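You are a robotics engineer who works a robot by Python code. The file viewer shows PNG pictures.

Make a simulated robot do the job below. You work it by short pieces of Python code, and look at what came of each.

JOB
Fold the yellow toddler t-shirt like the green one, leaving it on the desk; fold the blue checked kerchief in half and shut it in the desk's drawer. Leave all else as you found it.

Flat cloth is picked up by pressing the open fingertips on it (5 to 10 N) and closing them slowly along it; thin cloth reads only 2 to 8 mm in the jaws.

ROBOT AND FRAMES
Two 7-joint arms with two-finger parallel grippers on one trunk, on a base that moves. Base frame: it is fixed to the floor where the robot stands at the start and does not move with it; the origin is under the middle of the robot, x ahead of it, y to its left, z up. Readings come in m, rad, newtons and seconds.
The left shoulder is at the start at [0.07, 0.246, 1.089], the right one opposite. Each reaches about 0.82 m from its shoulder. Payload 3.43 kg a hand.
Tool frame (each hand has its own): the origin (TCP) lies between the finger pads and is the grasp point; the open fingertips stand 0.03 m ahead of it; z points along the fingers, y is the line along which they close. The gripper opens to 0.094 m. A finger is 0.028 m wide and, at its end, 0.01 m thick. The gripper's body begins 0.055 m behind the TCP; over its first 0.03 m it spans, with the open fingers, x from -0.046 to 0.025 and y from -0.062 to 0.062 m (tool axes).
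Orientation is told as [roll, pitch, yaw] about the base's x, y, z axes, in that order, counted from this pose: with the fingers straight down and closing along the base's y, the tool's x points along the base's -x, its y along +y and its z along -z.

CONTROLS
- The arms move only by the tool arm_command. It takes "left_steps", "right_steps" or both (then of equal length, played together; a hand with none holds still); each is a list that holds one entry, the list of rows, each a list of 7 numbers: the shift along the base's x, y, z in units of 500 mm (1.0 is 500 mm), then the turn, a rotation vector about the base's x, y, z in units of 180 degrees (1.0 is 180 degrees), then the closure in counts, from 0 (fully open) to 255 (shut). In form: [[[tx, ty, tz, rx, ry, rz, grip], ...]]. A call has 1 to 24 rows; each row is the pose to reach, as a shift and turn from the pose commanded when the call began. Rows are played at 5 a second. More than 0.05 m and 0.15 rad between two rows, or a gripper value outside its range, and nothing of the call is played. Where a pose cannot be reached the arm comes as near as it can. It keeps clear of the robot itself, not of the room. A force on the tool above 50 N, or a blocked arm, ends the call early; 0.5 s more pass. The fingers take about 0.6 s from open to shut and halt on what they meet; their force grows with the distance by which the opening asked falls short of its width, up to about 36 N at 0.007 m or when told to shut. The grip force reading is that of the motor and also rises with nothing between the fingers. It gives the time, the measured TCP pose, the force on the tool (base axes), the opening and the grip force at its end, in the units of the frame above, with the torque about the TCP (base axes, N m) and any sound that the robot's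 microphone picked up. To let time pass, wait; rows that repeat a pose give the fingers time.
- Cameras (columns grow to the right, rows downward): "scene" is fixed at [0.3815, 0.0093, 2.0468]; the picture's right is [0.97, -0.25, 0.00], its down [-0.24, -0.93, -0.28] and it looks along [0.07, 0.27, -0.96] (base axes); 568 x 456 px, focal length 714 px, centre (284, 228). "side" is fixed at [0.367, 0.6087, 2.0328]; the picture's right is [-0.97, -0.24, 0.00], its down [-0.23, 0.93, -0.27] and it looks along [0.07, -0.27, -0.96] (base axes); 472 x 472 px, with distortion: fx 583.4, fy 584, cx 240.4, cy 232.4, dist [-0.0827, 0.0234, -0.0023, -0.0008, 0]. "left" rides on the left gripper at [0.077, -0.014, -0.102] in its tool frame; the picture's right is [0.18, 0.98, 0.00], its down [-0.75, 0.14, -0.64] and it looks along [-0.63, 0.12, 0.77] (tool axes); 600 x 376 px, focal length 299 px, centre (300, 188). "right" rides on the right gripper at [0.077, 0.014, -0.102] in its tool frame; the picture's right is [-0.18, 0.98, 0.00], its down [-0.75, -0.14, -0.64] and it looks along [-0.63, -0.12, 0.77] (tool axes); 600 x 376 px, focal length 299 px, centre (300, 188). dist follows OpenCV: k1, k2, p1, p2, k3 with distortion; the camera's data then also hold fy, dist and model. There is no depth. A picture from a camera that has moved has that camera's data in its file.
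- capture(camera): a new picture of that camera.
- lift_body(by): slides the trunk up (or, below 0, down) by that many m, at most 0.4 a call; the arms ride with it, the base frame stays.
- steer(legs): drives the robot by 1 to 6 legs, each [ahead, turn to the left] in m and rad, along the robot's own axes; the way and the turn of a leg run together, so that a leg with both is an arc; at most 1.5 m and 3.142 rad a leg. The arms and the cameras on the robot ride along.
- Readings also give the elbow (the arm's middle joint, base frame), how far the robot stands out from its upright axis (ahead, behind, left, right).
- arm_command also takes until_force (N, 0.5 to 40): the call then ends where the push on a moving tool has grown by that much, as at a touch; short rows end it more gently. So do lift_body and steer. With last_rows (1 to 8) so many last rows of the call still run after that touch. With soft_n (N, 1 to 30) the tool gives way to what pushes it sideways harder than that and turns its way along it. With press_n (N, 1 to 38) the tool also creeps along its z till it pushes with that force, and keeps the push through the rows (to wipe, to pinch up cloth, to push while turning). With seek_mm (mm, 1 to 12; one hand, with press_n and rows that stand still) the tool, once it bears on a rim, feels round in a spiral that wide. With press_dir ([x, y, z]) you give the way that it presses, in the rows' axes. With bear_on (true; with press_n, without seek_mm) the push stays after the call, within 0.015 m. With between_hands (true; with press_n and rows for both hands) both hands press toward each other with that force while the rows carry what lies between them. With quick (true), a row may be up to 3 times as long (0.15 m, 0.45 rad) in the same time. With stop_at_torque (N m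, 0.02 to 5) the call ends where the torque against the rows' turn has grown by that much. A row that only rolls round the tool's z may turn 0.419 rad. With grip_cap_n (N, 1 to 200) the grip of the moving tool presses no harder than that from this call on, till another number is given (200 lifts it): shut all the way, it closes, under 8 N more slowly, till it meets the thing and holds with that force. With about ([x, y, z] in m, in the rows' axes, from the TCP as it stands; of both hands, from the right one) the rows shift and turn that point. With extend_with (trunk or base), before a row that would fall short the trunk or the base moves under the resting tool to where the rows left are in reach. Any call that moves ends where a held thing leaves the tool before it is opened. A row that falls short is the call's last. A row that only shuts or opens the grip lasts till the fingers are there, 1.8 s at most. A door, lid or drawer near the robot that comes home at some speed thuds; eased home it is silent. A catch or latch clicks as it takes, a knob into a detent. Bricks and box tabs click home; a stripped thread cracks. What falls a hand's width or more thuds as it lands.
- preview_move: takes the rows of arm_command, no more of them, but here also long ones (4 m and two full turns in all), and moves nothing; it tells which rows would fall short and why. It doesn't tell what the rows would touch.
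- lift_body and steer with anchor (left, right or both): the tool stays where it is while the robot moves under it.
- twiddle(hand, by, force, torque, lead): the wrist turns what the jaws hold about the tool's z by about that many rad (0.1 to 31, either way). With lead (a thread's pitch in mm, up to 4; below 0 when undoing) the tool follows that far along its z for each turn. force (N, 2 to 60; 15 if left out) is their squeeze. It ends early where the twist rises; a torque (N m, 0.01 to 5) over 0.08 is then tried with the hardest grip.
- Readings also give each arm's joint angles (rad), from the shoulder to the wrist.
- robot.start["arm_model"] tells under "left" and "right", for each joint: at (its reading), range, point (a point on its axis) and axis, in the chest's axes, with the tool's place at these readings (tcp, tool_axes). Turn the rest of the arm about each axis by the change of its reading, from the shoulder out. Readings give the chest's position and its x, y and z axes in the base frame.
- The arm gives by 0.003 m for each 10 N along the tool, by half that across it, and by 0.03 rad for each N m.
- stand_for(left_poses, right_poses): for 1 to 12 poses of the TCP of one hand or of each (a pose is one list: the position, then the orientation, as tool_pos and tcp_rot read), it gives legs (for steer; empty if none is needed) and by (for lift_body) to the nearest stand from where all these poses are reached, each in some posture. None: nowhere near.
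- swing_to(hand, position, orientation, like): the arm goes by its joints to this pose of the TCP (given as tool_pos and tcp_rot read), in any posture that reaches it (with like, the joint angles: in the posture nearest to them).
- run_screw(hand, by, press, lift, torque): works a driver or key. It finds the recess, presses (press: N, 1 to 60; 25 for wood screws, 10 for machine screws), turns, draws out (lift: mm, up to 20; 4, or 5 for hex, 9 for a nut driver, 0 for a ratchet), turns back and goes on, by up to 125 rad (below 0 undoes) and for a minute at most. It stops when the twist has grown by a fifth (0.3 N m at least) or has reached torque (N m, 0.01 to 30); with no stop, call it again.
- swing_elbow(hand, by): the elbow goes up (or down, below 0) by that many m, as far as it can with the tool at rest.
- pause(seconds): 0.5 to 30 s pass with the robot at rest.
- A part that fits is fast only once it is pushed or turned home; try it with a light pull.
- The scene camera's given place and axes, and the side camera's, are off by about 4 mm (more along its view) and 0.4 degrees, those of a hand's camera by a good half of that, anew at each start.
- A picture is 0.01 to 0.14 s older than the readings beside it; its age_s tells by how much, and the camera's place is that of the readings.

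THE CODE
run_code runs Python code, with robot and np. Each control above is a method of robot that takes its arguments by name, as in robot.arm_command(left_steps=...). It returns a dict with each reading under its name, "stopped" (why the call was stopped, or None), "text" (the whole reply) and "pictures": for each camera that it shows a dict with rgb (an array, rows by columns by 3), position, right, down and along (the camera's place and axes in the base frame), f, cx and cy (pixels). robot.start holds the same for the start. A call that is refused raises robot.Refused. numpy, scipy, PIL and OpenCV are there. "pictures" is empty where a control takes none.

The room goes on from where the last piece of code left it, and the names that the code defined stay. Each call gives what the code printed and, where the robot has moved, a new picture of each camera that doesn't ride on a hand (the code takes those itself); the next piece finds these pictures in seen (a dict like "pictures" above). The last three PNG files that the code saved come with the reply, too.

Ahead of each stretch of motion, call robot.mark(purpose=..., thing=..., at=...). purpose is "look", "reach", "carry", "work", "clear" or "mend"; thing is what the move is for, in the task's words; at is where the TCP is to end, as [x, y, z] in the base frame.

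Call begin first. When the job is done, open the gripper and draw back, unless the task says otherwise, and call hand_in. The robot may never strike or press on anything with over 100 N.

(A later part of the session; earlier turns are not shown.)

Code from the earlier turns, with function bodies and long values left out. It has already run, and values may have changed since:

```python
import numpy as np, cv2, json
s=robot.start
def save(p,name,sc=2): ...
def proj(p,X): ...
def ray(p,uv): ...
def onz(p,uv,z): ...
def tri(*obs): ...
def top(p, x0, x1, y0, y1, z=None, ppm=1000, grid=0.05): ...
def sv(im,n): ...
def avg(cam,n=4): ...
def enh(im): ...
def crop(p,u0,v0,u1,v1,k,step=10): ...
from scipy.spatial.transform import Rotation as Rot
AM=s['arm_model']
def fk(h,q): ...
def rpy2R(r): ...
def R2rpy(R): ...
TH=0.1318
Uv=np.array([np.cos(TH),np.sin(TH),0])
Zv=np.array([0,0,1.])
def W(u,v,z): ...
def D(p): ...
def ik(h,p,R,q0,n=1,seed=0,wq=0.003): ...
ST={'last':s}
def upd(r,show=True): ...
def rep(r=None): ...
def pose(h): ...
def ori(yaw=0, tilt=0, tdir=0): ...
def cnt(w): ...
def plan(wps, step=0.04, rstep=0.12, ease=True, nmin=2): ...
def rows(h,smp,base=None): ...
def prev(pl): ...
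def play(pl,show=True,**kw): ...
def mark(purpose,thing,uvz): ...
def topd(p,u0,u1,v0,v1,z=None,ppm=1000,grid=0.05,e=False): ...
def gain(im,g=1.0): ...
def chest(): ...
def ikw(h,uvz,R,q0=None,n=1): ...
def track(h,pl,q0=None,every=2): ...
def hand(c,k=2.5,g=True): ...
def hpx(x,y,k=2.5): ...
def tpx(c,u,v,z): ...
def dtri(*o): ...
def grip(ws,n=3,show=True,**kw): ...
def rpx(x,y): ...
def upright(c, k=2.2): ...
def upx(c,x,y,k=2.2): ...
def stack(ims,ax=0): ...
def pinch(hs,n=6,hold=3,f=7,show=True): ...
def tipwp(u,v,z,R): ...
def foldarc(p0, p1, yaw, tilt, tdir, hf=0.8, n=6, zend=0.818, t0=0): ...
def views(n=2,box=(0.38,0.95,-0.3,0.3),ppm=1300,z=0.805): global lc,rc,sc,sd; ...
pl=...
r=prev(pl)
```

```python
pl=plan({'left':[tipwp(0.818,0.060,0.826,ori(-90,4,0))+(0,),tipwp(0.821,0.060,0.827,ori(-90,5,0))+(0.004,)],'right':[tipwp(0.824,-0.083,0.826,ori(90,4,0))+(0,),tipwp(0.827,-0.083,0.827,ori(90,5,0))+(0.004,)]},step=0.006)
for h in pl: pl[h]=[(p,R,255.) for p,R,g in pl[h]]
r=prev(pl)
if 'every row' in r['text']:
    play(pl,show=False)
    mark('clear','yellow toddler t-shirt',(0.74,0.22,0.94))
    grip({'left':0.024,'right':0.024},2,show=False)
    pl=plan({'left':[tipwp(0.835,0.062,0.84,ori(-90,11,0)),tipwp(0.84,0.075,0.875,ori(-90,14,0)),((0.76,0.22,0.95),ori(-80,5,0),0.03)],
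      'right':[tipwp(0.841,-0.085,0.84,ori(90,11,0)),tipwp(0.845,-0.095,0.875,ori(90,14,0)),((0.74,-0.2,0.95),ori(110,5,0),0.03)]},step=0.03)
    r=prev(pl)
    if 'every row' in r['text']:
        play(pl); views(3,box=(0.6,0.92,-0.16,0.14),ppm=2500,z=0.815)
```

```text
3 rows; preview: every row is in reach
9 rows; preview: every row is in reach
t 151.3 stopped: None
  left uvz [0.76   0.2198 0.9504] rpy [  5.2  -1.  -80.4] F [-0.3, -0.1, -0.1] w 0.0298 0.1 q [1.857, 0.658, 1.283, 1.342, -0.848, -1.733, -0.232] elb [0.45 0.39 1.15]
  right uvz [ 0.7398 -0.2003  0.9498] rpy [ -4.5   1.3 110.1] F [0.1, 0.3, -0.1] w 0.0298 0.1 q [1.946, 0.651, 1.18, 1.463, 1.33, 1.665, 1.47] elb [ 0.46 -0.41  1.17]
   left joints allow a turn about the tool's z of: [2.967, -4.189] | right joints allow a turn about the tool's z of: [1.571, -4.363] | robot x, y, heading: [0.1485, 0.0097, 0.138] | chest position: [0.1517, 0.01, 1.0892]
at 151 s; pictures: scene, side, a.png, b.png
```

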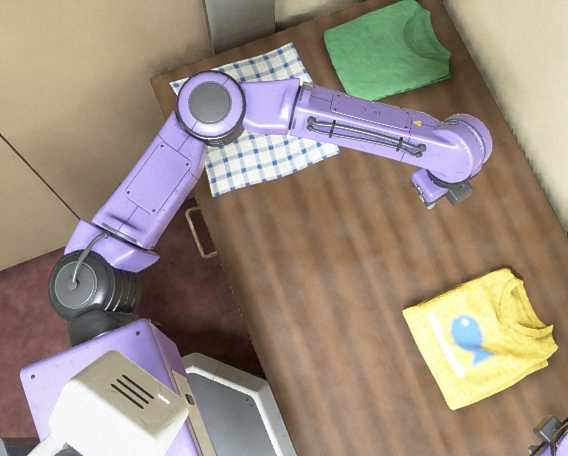

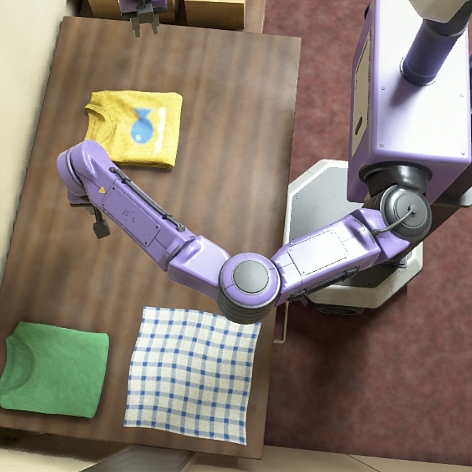

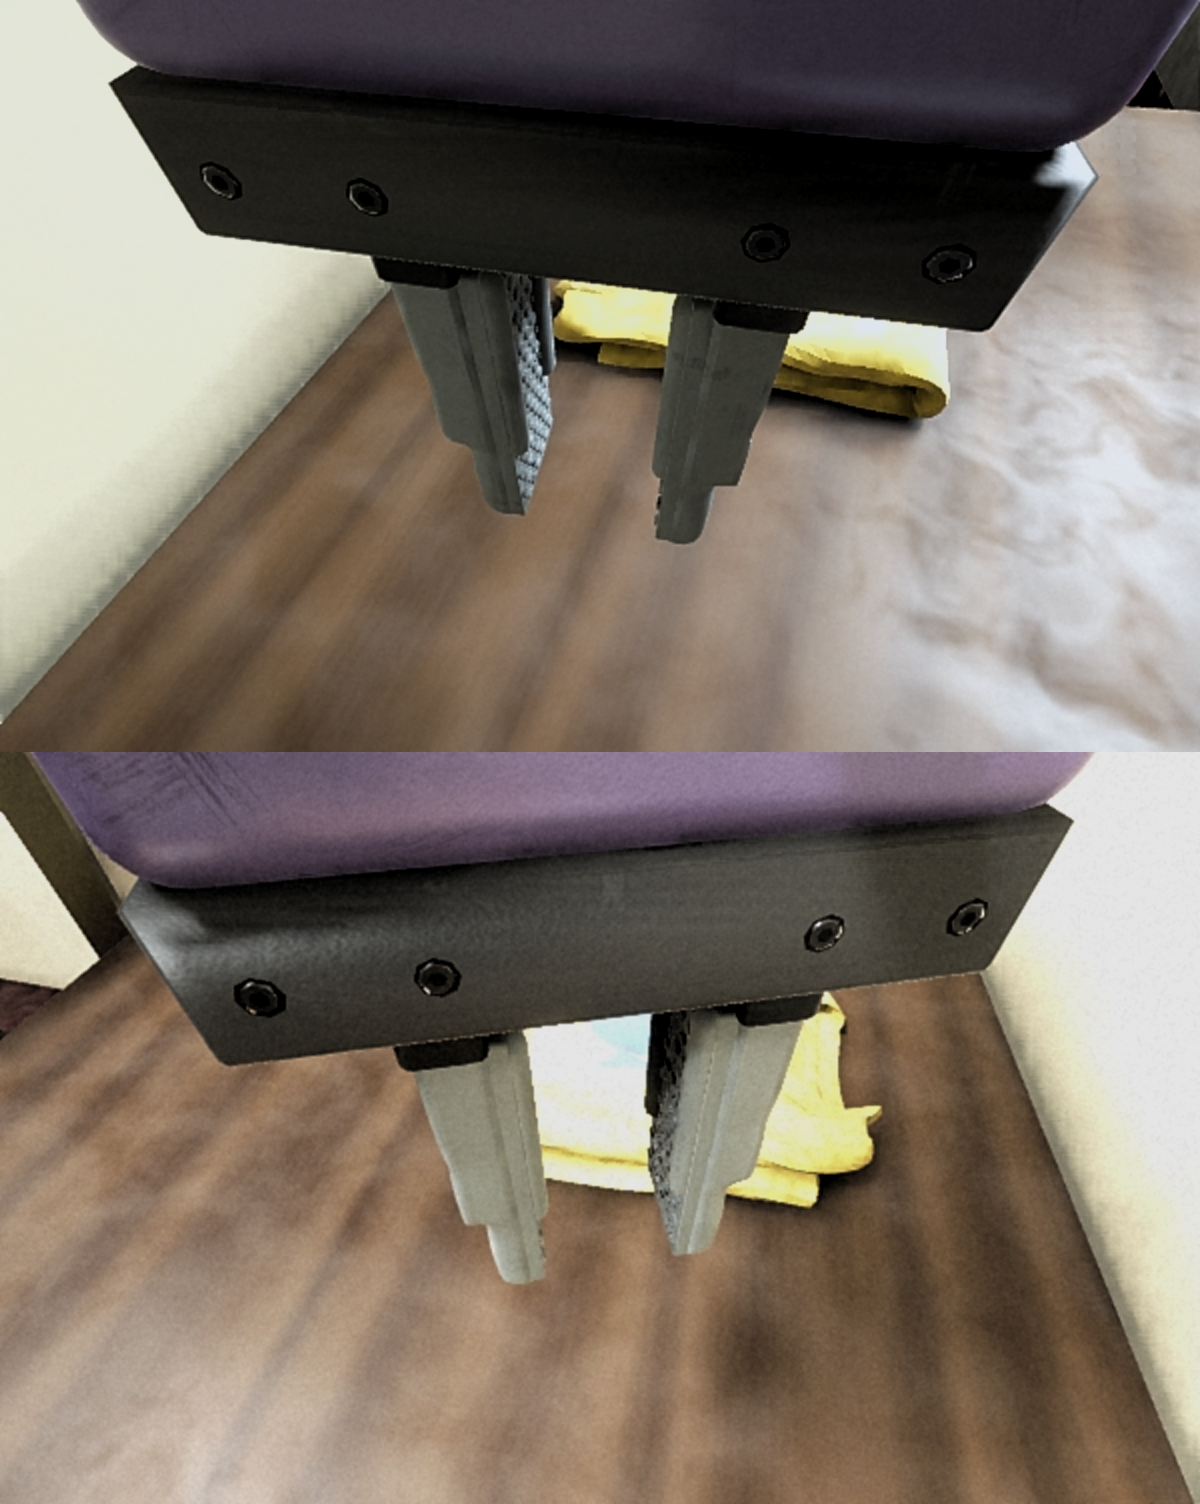

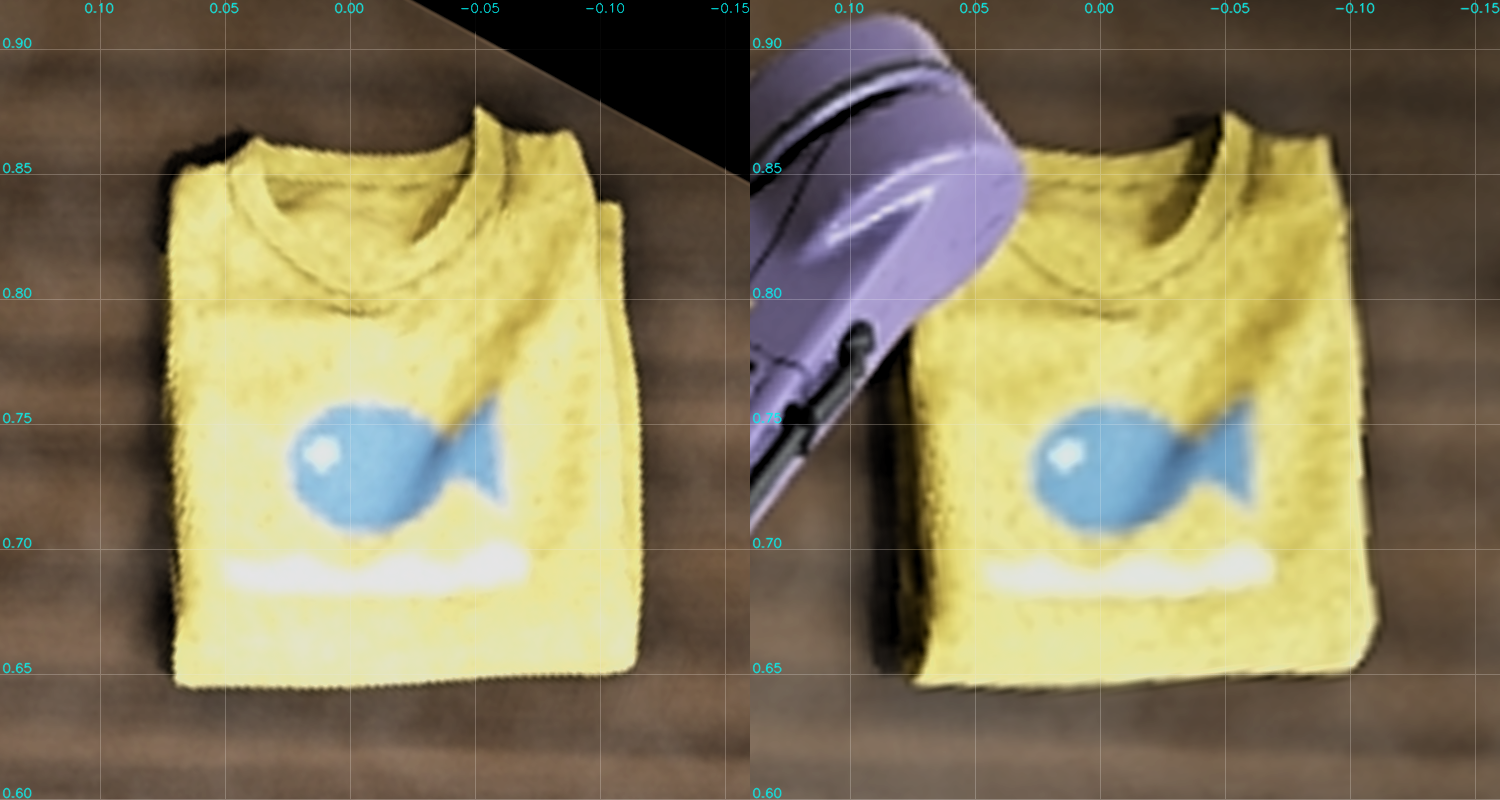

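```python
sc0=s['pictures']['scene'];sd0=s['pictures']['side']
print('wall foot',[D(onz(sc0,p,0)).round(3) for p in ((45,253),(94,234),(190,199))],[D(onz(sd0,p,0)).round(3) for p in ((266,445),(400,459),(470,465))])
def vedge(a,b):
    rs=[]
    for c,px in (a,b):
        o=D(c['position'])[:2]; ds=[D(ray(c,p))[:2] for p in px]; ds=[d/np.linalg.norm(d) for d in ds]; rs.append((o,np.mean(ds,0),ds))
    t=np.linalg.solve(np.array([rs[0][1],-rs[1][1]]).T,rs[1][0]-rs[0][0]); return (rs[0][0]+t[0]*rs[0][1]).round(3),np.round(rs[0][2],3).tolist(),np.round(rs[1][2],3).tolist()
print('post near',vedge((sc0,[(213,53),(203,2)]),(sd0,[(195,452),(186,471)])))
print('post far',vedge((sc0,[(275,31),(274,2)]),(sd0,[(132,444),(82,471)])))
sv(crop(sd0,40,420,300,472,5,20),'a.png'); sv(crop(sc0,130,0,330,100,6,20),'b.png')
sv(stack([topd(c,0.36,0.76,0.33,0.72,z=0.797,ppm=1900) for c in (sc0,sd0)],1),'c.png')
```

```text
wall foot [array([-0.082,  0.697,  0.   ]), array([0.07 , 0.698, 0.   ]), array([0.372, 0.694, 0.   ])] [array([0.342, 0.7  , 0.   ]), array([-0.106,  0.701,  0.   ]), array([-0.343,  0.699,  0.   ])]
post near (array([0.52 , 0.676]), [[0.193, 0.981], [0.192, 0.981]], [[0.558, 0.83], [0.509, 0.861]])
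post far (array([0.652, 0.676]), [[0.355, 0.935], [0.354, 0.935]], [[0.871, 0.49], [0.856, 0.516]])
at 151 s; pictures: a.png, b.png, c.png
```

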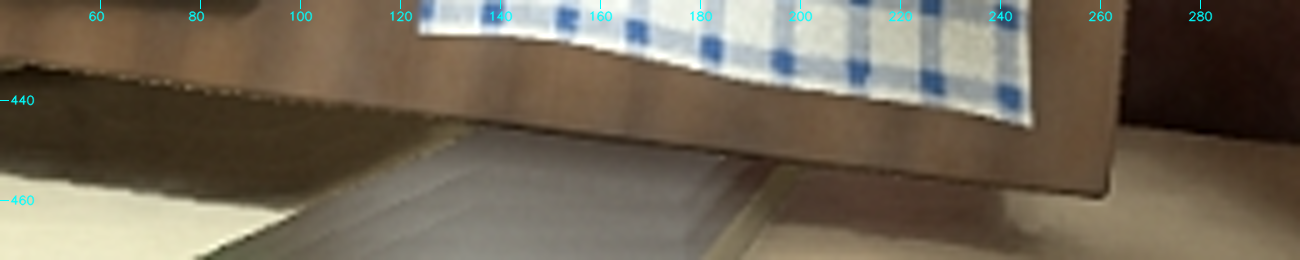

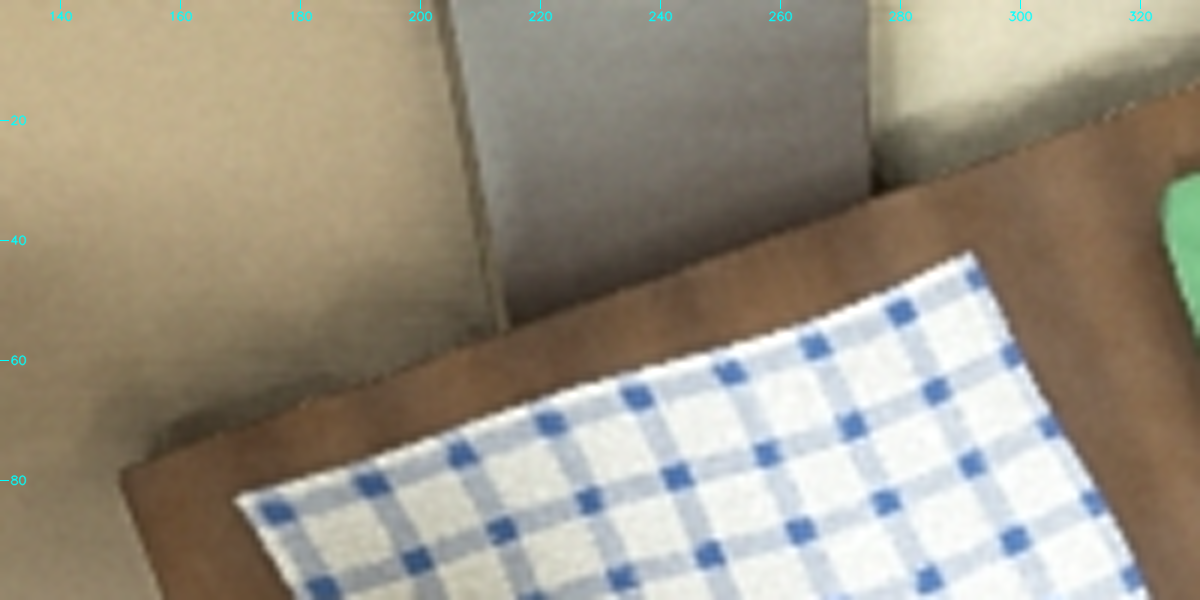

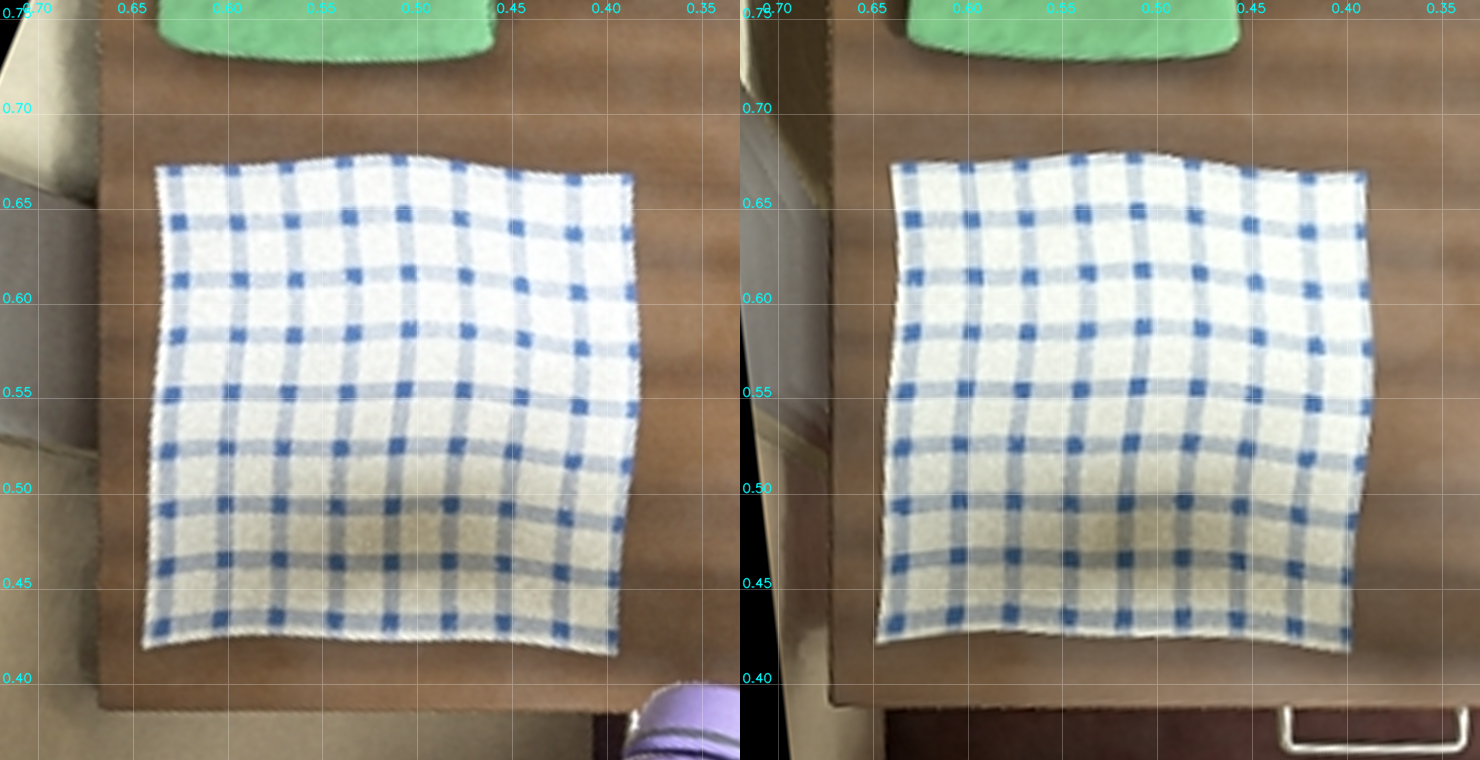

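```python
def hori(t): return ori(-90,t,0)
def simstand(bu,bv,hd,seqs,q0s,zc=1.089,pr=True):
    c=W(bu,bv,zc);A=Rot.from_euler('z',TH+np.radians(hd)).as_matrix(); worst=0
    for h,seq in seqs.items():
        q=np.array(q0s[h]); pp=None
        for name,p,R in seq:
            p=np.array(p,float)
            if pp is None: mids=[(p,R)]
            else:
                rv=Rot.from_matrix(R@pp[1].T).as_rotvec(); mids=[(pp[0]+(p-pp[0])*f,Rot.from_rotvec(rv*f).as_matrix()@pp[1]) for f in (.25,.5,.75,1)]
            for a,b in mids: e,q=ik(h,A.T@(W(*a)-c),A.T@b,q)
            pp=(p,R); worst=max(worst,e)
            if pr: print(h,name,'err',round(e,4),q.round(2),'elbow',D(c+A@fk(h,q)[2][3]).round(2),'rf',(A.T@(W(*p)-c))[:2].round(2))
    return worst
seqs={'left':[('start',(0.33,0.41,0.95),ori(-10)),('corner',(0.435,0.408,0.83),ori(0)),('drag',(0.435,0.22,0.88),ori(0)),('fold',(0.435,0.39,0.84),ori(0)),('up',(0.33,0.39,0.93),ori(-45,20,0)),('handle',(0.35,0.375,0.72),hori(60)),('open',(0.11,0.375,0.72),hori(60)),('up',(0.2,0.39,0.92),ori(-50,25,0)),('corner2',(0.435,0.39,0.83),ori(0)),('over',(0.33,0.49,0.95),ori(-80)),('in',(0.21,0.49,0.72),ori(-90)),('up',(0.16,0.45,0.87),ori(-90,20,0)),('handle',(0.11,0.375,0.72),hori(60))],
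 'right':[('start',(0.57,0.3,0.95),ori(-100)),('corner',(0.655,0.40,0.83),ori(0)),('drag',(0.655,0.22,0.88),ori(0)),('fold',(0.655,0.39,0.84),ori(0)),('over',(0.36,0.27,0.95),ori(-80)),('in',(0.21,0.27,0.72),ori(-90))]}
q0={'left':ST['last']['left_joint angles'],'right':[1.95,0.65,1.18,1.46,1.33,1.66,-0.4]}
for st in ((0.07,0.03,52),(0.03,0.05,45)):
    print(st); simstand(*st,seqs,q0)
```

```text
(0.07, 0.03, 52)
left start err 0.0001 [ 2.06  0.38  1.19  1.74 -0.68 -1.58  0.61] elbow [0.01 0.49 1.21] rf [0.46 0.03]
left corner err 0.0 [ 1.75 -0.01  1.11  1.21 -0.81 -1.44  0.62] elbow [0.12 0.44 1.13] rf [ 0.52 -0.05]
left drag err 0.0 [ 1.93 -0.26  1.21  1.4  -0.71 -1.43  1.01] elbow [0.16 0.38 1.18] rf [ 0.37 -0.17]
left fold err 0.0 [ 1.78 -0.02  1.12  1.25 -0.8  -1.44  0.66] elbow [0.12 0.44 1.14] rf [ 0.51 -0.07]
left up err 0.0 [ 1.92  0.6   1.29  2.04 -1.18 -1.25  0.1 ] elbow [-0.04  0.51  1.17] rf [0.44 0.02]
left handle err 0.0004 [ 0.53  0.72  1.85  1.93 -2.84 -0.51 -0.81] elbow [-0.14  0.44  0.89] rf [ 0.44 -0.01]
left open err 0.001 [-0.52  1.45  2.55  2.31 -1.62  0.22 -2.53] elbow [-0.31  0.41  1.03] rf [0.3  0.18]
left up err 0.0044 [ 0.87  1.03  2.27  2.49 -1.32 -1.79  0.07] elbow [-0.18  0.49  1.  ] rf [0.36 0.12]
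left corner2 err 0.0 [ 1.21  0.03  1.84  1.24 -1.29 -2.07  0.93] elbow [0.1  0.44 1.  ] rf [ 0.51 -0.07]
left over err 0.0 [ 1.27  0.39  2.1   1.56 -0.83 -2.58 -0.22] elbow [0.02 0.5  1.02] rf [0.52 0.08]
left in err 0.0 [ 0.51  0.65  2.31  1.85 -1.61 -2.11 -0.93] elbow [-0.12  0.44  0.89] rf [0.45 0.17]
left up err 0.0 [ 0.48  1.16  2.55  2.42 -1.38 -1.73 -0.92] elbow [-0.23  0.46  0.98] rf [0.39 0.19]
left handle err 0.0009 [-0.1   1.49  2.11  2.31 -1.61  0.28 -2.54] elbow [-0.3   0.42  1.04] rf [0.3  0.18]
right start err 0.0 [ 2.02  0.84  1.14  1.72  1.31  1.75 -0.24] elbow [ 0.58 -0.03  1.17] rf [ 0.52 -0.23]
right corner err 0.0001 [ 1.67  0.43  1.11  0.92  1.45  1.54 -2.26] elbow [0.55 0.09 1.1 ] rf [ 0.65 -0.23]
right drag err 0.0 [ 2.    1.1   0.99  1.73  1.25  1.61 -2.16] elbow [ 0.59 -0.1   1.14] rf [ 0.51 -0.34]
right fold err 0.0 [ 1.69  0.48  1.12  1.    1.43  1.56 -2.24] elbow [0.56 0.08 1.11] rf [ 0.64 -0.24]
right over err 0.0 [1.92 0.69 1.4  2.18 1.28 1.77 0.06] elbow [0.58 0.01 1.17] rf [ 0.37 -0.08]
right in err 0.0 [1.39 0.17 1.16 1.98 0.78 1.49 0.81] elbow [0.5  0.14 1.02] rf [0.28 0.04]
(0.03, 0.05, 45)
left start err 0.0001 [ 2.07  0.4   1.16  1.74 -0.67 -1.57  0.69] elbow [0.02 0.51 1.21] rf [0.47 0.04]
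left corner err 0.0 [ 1.75  0.03  1.09  1.19 -0.79 -1.43  0.68] elbow [0.12 0.46 1.13] rf [ 0.54 -0.03]
left drag err 0.0 [ 1.91 -0.26  1.18  1.3  -0.68 -1.45  1.05] elbow [0.16 0.39 1.17] rf [ 0.41 -0.17]
left fold err 0.0 [ 1.78  0.01  1.1   1.22 -0.78 -1.44  0.72] elbow [0.12 0.46 1.14] rf [ 0.53 -0.05]
left up err 0.0 [ 1.96  0.61  1.24  2.04 -1.2  -1.24  0.21] elbow [-0.03  0.54  1.18] rf [0.45 0.03]
left handle err 0.0006 [ 0.3   0.64  2.1   1.93 -2.84 -0.62 -0.91] elbow [-0.14  0.44  0.86] rf [0.46 0.  ]
left open err 0.0432 [-0.44  1.33  2.55  2.29 -2.84 -0.09 -1.1 ] elbow [-0.3   0.46  1.  ] rf [0.29 0.17]
left up err 0.0108 [ 0.81  0.96  2.33  2.49 -1.32 -1.93  0.26] elbow [-0.15  0.54  0.98] rf [0.36 0.12]
left corner2 err 0.0 [ 1.17  0.05  1.93  1.22 -1.34 -2.13  1.01] elbow [0.11 0.45 0.98] rf [ 0.53 -0.05]
left over err 0.0 [ 1.23  0.43  2.16  1.6  -0.8  -2.65 -0.08] elbow [0.02 0.53 1.01] rf [0.52 0.1 ]
left in err 0.0001 [ 0.39  0.62  2.44  1.89 -1.64 -2.19 -0.82] elbow [-0.12  0.46  0.87] rf [0.44 0.18]
left up err 0.0001 [ 0.46  1.22  2.55  2.48 -1.43 -1.7  -0.78] elbow [-0.23  0.51  1.  ] rf [0.37 0.19]
left handle err 0.0432 [-0.44  1.33  2.55  2.29 -2.84 -0.09 -1.1 ] elbow [-0.3   0.46  1.  ] rf [0.29 0.17]
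right start err 0.0 [ 1.98  0.69  1.16  1.52  1.35  1.74 -0.4 ] elbow [ 0.53 -0.03  1.17] rf [ 0.56 -0.21]
right corner err 0.0005 [ 1.54  0.09  1.13  0.35  1.47  1.67 -2.62] elbow [0.46 0.13 1.07] rf [ 0.69 -0.19]
right drag err 0.0 [ 1.9   0.9   1.06  1.5   1.32  1.6  -2.32] elbow [ 0.54 -0.09  1.14] rf [ 0.56 -0.32]
right fold err 0.0001 [ 1.59  0.2   1.15  0.55  1.44  1.65 -2.54] elbow [0.48 0.11 1.08] rf [ 0.68 -0.2 ]
right over err 0.0 [ 1.89  0.67  1.42  2.1   1.25  1.8  -0.12] elbow [ 0.53 -0.02  1.16] rf [ 0.39 -0.08]
right in err 0.0 [1.36 0.22 1.18 1.99 0.75 1.52 0.64] elbow [0.48 0.1  1.02] rf [0.28 0.03]
at 151 s; pictures: none, as the robot has not moved
```

```python
def hori(t,a=0,yaw=-90):
    R=ori(yaw,t,0); n=R[:,1]*np.sign(R[:,1]@(Uv+Zv))
    return Rot.from_rotvec(-n*np.radians(a)*-1).as_matrix()@R
print(D(hori(60,30)[:,2]))
def margin(h,q):
    rg=np.array(AM[h]['range']); return np.minimum(q-rg[:,0],rg[:,1]-q).min()
def pulltest(st,h,R,q,zc=1.089,travel=0.24):
    c=W(st[0],st[1],zc);A=Rot.from_euler('z',TH+np.radians(st[2])).as_matrix()
    q=np.array(q); p0,R0,_=fk(h,q); bar=W(0.365,0.375,0.712)
    p1=A.T@(bar-0.018*R[:,2]-c);R1=A.T@R; rv=Rot.from_matrix(R1@R0.T).as_rotvec(); em=0;mm=9;s6=9;ev=0
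    for f in np.linspace(0.17,1,6): e,q=ik(h,p0+(p1-p0)*f,Rot.from_rotvec(rv*f).as_matrix()@R0,q)
    qa=q.round(2)
    for d in np.linspace(0,travel,6):
        e,q=ik(h,A.T@(bar-d*Uv-0.018*R[:,2]-c),R1,q); em=max(em,e);mm=min(mm,margin(h,q));s6=min(s6,abs(q[5])); el=D(c+A@fk(h,q)[2][3]); ev=max(ev,el[1])
    return 'err %.3f margin %.2f q6min %.2f elbv %.2f'%(em,mm,s6,ev),qa.tolist(),q.round(2).tolist(),el.round(2).tolist()
ql=[1.78,-0.02,1.12,1.25,-0.8,-1.44,0.66]
for t in (35,45,60):
    for a in (-40,-20,0,25):
        print(t,a,*pulltest((0.07,0.03,52),'left',hori(t,a),ql))
```

```text
[ 0.75       0.5       -0.4330127]
35 -40 err 0.000 margin 0.50 q6min 1.02 elbv 0.49 [0.98, 0.55, 1.67, 1.43, -0.83, -1.08, -1.93] [0.77, 1.31, 1.67, 2.02, -0.74, -1.02, -2.26] [-0.25, 0.46, 1.02]
35 -20 err 0.000 margin 0.23 q6min 0.53 elbv 0.52 [1.32, 0.6, 1.24, 1.74, -1.41, -0.57, -1.44] [1.28, 1.43, 1.07, 2.28, -1.41, -0.55, -1.9] [-0.27, 0.46, 1.06]
35 0 err 0.000 margin 0.04 q6min 0.59 elbv 0.53 [1.6, 0.42, 0.91, 1.91, -2.32, -0.65, -0.24] [1.74, 1.34, 0.47, 2.48, -2.74, -0.59, -0.58] [-0.25, 0.47, 1.08]
35 25 err 0.010 margin 0.02 q6min 1.21 elbv 0.51 [1.75, 0.01, 0.73, 1.92, -2.25, -1.21, 0.48] [1.73, 0.4, 0.27, 2.49, -2.75, -1.66, 0.9] [0.0, 0.51, 1.1]
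45 -40 err 0.000 margin 0.43 q6min 0.95 elbv 0.48 [0.89, 0.59, 1.74, 1.46, -0.81, -0.99, -2.17] [0.61, 1.33, 1.78, 1.99, -0.6, -0.96, -2.57] [-0.26, 0.45, 1.01]
45 -20 err 0.000 margin 0.24 q6min 0.03 elbv 0.53 [1.65, 0.45, 0.75, 1.77, -2.28, 0.08, -0.71] [2.04, 1.11, 0.12, 2.25, -2.62, 0.21, -0.99] [-0.2, 0.5, 1.12]
45 0 err 0.002 margin 0.02 q6min 0.39 elbv 0.52 [1.53, 0.5, 0.91, 1.95, -2.78, -0.61, 0.06] [-0.22, 1.48, 2.37, 2.43, -2.84, -0.39, -0.86] [-0.3, 0.42, 1.04]
45 25 err 0.000 margin 0.02 q6min 1.30 elbv 0.51 [1.73, 0.0, 0.66, 1.96, -2.48, -1.3, 0.76] [1.71, 0.26, 0.15, 2.49, -2.84, -1.85, 1.25] [0.04, 0.5, 1.1]
60 -40 err 0.000 margin 0.02 q6min 0.79 elbv 0.53 [1.51, 0.39, 0.7, 1.45, -2.72, 0.81, -0.81] [1.8, 0.86, 0.18, 1.92, -2.84, 0.96, -1.25] [-0.13, 0.52, 1.11]
60 -20 err 0.000 margin 0.02 q6min 0.09 elbv 0.51 [1.21, 0.7, 1.16, 1.76, -2.84, 0.09, -0.63] [1.71, 1.34, 0.38, 2.15, -2.84, 0.44, -1.17] [-0.25, 0.47, 1.07]
60 0 err 0.004 margin 0.02 q6min 0.15 elbv 0.44 [0.53, 0.72, 1.85, 1.93, -2.84, -0.52, -0.81] [-0.52, 1.46, 2.55, 2.31, -1.63, 0.23, -2.53] [-0.31, 0.41, 1.03]
60 25 err 0.000 margin 0.02 q6min 1.52 elbv 0.49 [1.65, -0.03, 0.56, 1.94, -2.71, -1.52, 1.14] [1.56, 0.17, 0.05, 2.38, -2.84, -2.24, 1.67] [0.06, 0.49, 1.06]
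at 151 s; pictures: none, as the robot has not moved
```

```python
pl=plan({'left':[((0.62,0.03,0.945),ori(-58))],'right':[((0.69,-0.23,0.945),ori(205))]},step=0.04,rstep=0.14)
print(track('left',pl['left']),track('right',pl['right'])); r=prev(pl)
if 'every row' in r['text']:
    mark('reach','blue checked kerchief',(0.33,0.42,0.945))
    play(pl,show=False)
    yl=avg('left',2);yr=avg('right',2)
    upd(robot.steer(legs=[[-0.16,0.2],[0.098,0.70]]))
    c,A=chest(); print(D(c), np.degrees(np.arctan2(A[1,0],A[0,0])-TH))
    lc=avg('left',2);rc=avg('right',2);sc=avg('scene',3);sd=avg('side',3)
    sv(stack([hand(lc,2,False),hand(rc,2,False)]),'a.png'); sv(stack([hand(yl,2,False),hand(yr,2,False)]),'b.png')
```

```text
(0.0, array([ 2.02,  0.39,  1.2 ,  1.72, -0.7 , -1.6 ,  0.65]), array([0.47, 0.32, 1.2 ])) (0.0, array([ 2.06,  0.78,  1.07,  1.65,  1.39,  1.69, -0.18]), array([ 0.43, -0.44,  1.18]))
16 rows; preview: every row is in reach
t 158.9 stopped: None
  left uvz [0.3347 0.4166 0.9449] rpy [-0.3  0.1 -6.2] F [-0.5, 0.3, 0.4] w 0.0298 0.0 q [2.009, 0.394, 1.215, 1.714, -0.702, -1.616, 0.663] elb [0.01 0.48 1.2 ]
  right uvz [0.5823 0.3106 0.9447] rpy [  -0.2    0.3 -103.5] F [0.0, 0.4, 0.4] w 0.0298 0.1 q [2.061, 0.784, 1.061, 1.649, 1.396, 1.676, -0.18] elb [ 0.59 -0.02  1.18]
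   robot x, y, heading: [0.0704, 0.037, 1.046] | chest position: [0.0719, 0.0341, 1.0887]
[0.07575779 0.02435524 1.0887    ] 52.35034432856171
at 159 s; pictures: scene, side, a.png, b.png
```

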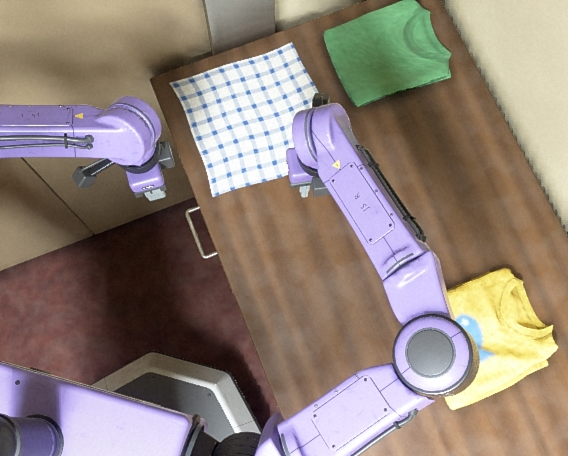

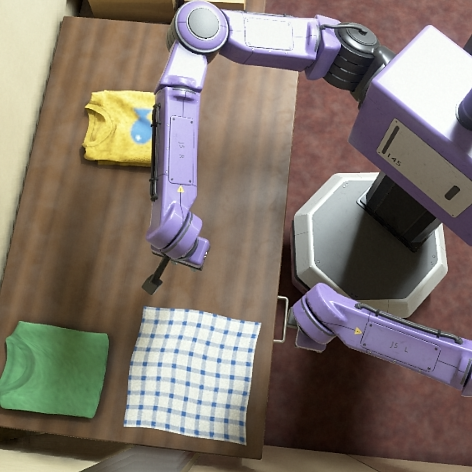

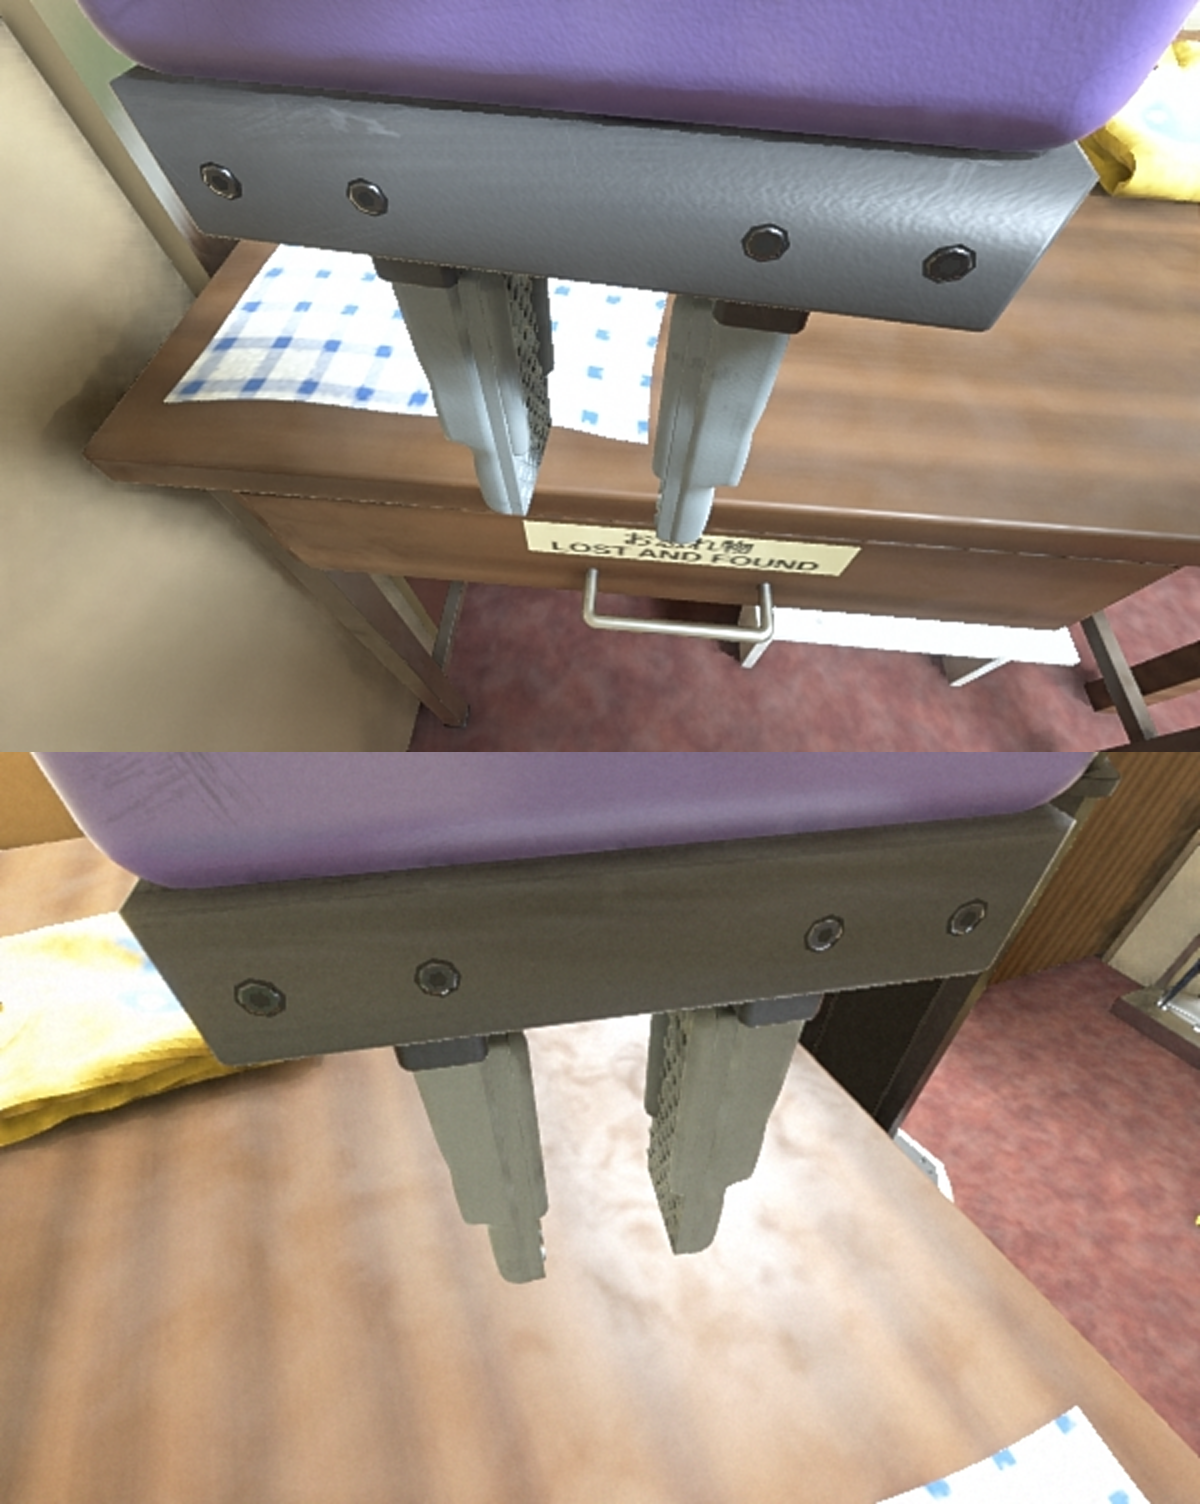

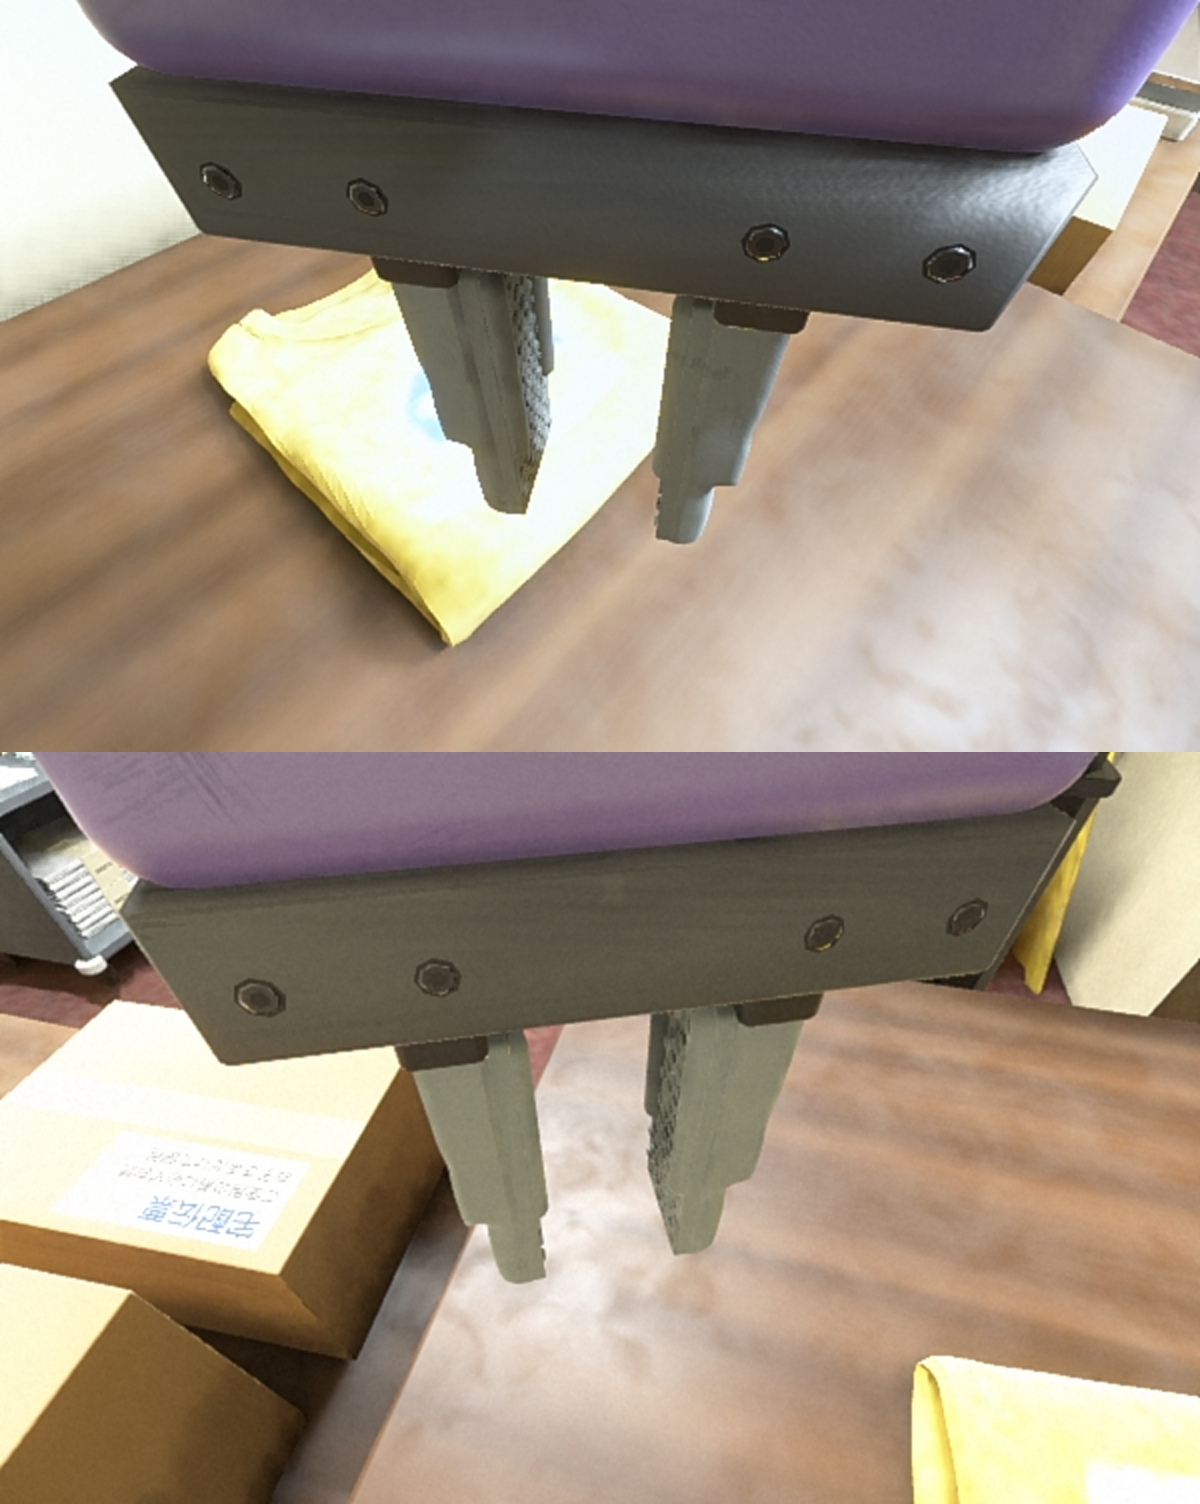

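```python
lh1=lc
pl=plan({'left':[((0.41,0.41,0.90),ori(-1)),((0.437,0.408,0.86),ori(0))],'right':[((0.64,0.385,0.895),ori(-12)),((0.654,0.401,0.86),ori(0))]},step=0.035,rstep=0.14)
print(track('left',pl['left']),track('right',pl['right'])); r=prev(pl)
if 'every row' in r['text']:
    mark('reach','blue checked kerchief',(0.437,0.408,0.86))
    play(pl)
    lc=avg('left',2);rc=avg('right',2)
    sv(stack([topd(lc,0.36,0.54,0.32,0.50,z=0.802,ppm=3800,grid=0.02),topd(rc,0.58,0.76,0.31,0.49,z=0.802,ppm=3800,grid=0.02)],1),'a.png')
    sv(stack([hand(lc,2,False),hand(rc,2,False)]),'b.png')
```

```text
(0.0, array([ 1.77,  0.02,  1.17,  1.23, -0.79, -1.52,  0.64]), array([0.11, 0.44, 1.14])) (0.0, array([ 1.75,  0.41,  1.05,  0.94,  1.52,  1.57, -2.26]), array([0.55, 0.09, 1.12]))
18 rows; preview: every row is in reach
t 163.1 stopped: None
  left uvz [0.4372 0.407  0.8602] rpy [-0.1  0.1 -0.3] F [0.1, 0.3, 0.3] w 0.0298 0.1 q [1.775, 0.021, 1.171, 1.223, -0.784, -1.525, 0.637] elb [0.12 0.44 1.14]
  right uvz [0.654  0.4001 0.8605] rpy [ 0.  -0.1 -0.2] F [-0.2, -0.6, 0.5] w 0.0298 0.0 q [1.756, 0.414, 1.035, 0.946, 1.527, 1.564, -2.255] elb [0.55 0.09 1.12]
   left joints allow a turn about the tool's z of: [3.84, -2.793] | right joints allow a turn about the tool's z of: [5.236, -0.698] | robot x, y, heading: [0.0704, 0.037, 1.046] | chest position: [0.0718, 0.0334, 1.0886]
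at 163 s; pictures: scene, side, a.png, b.png
```

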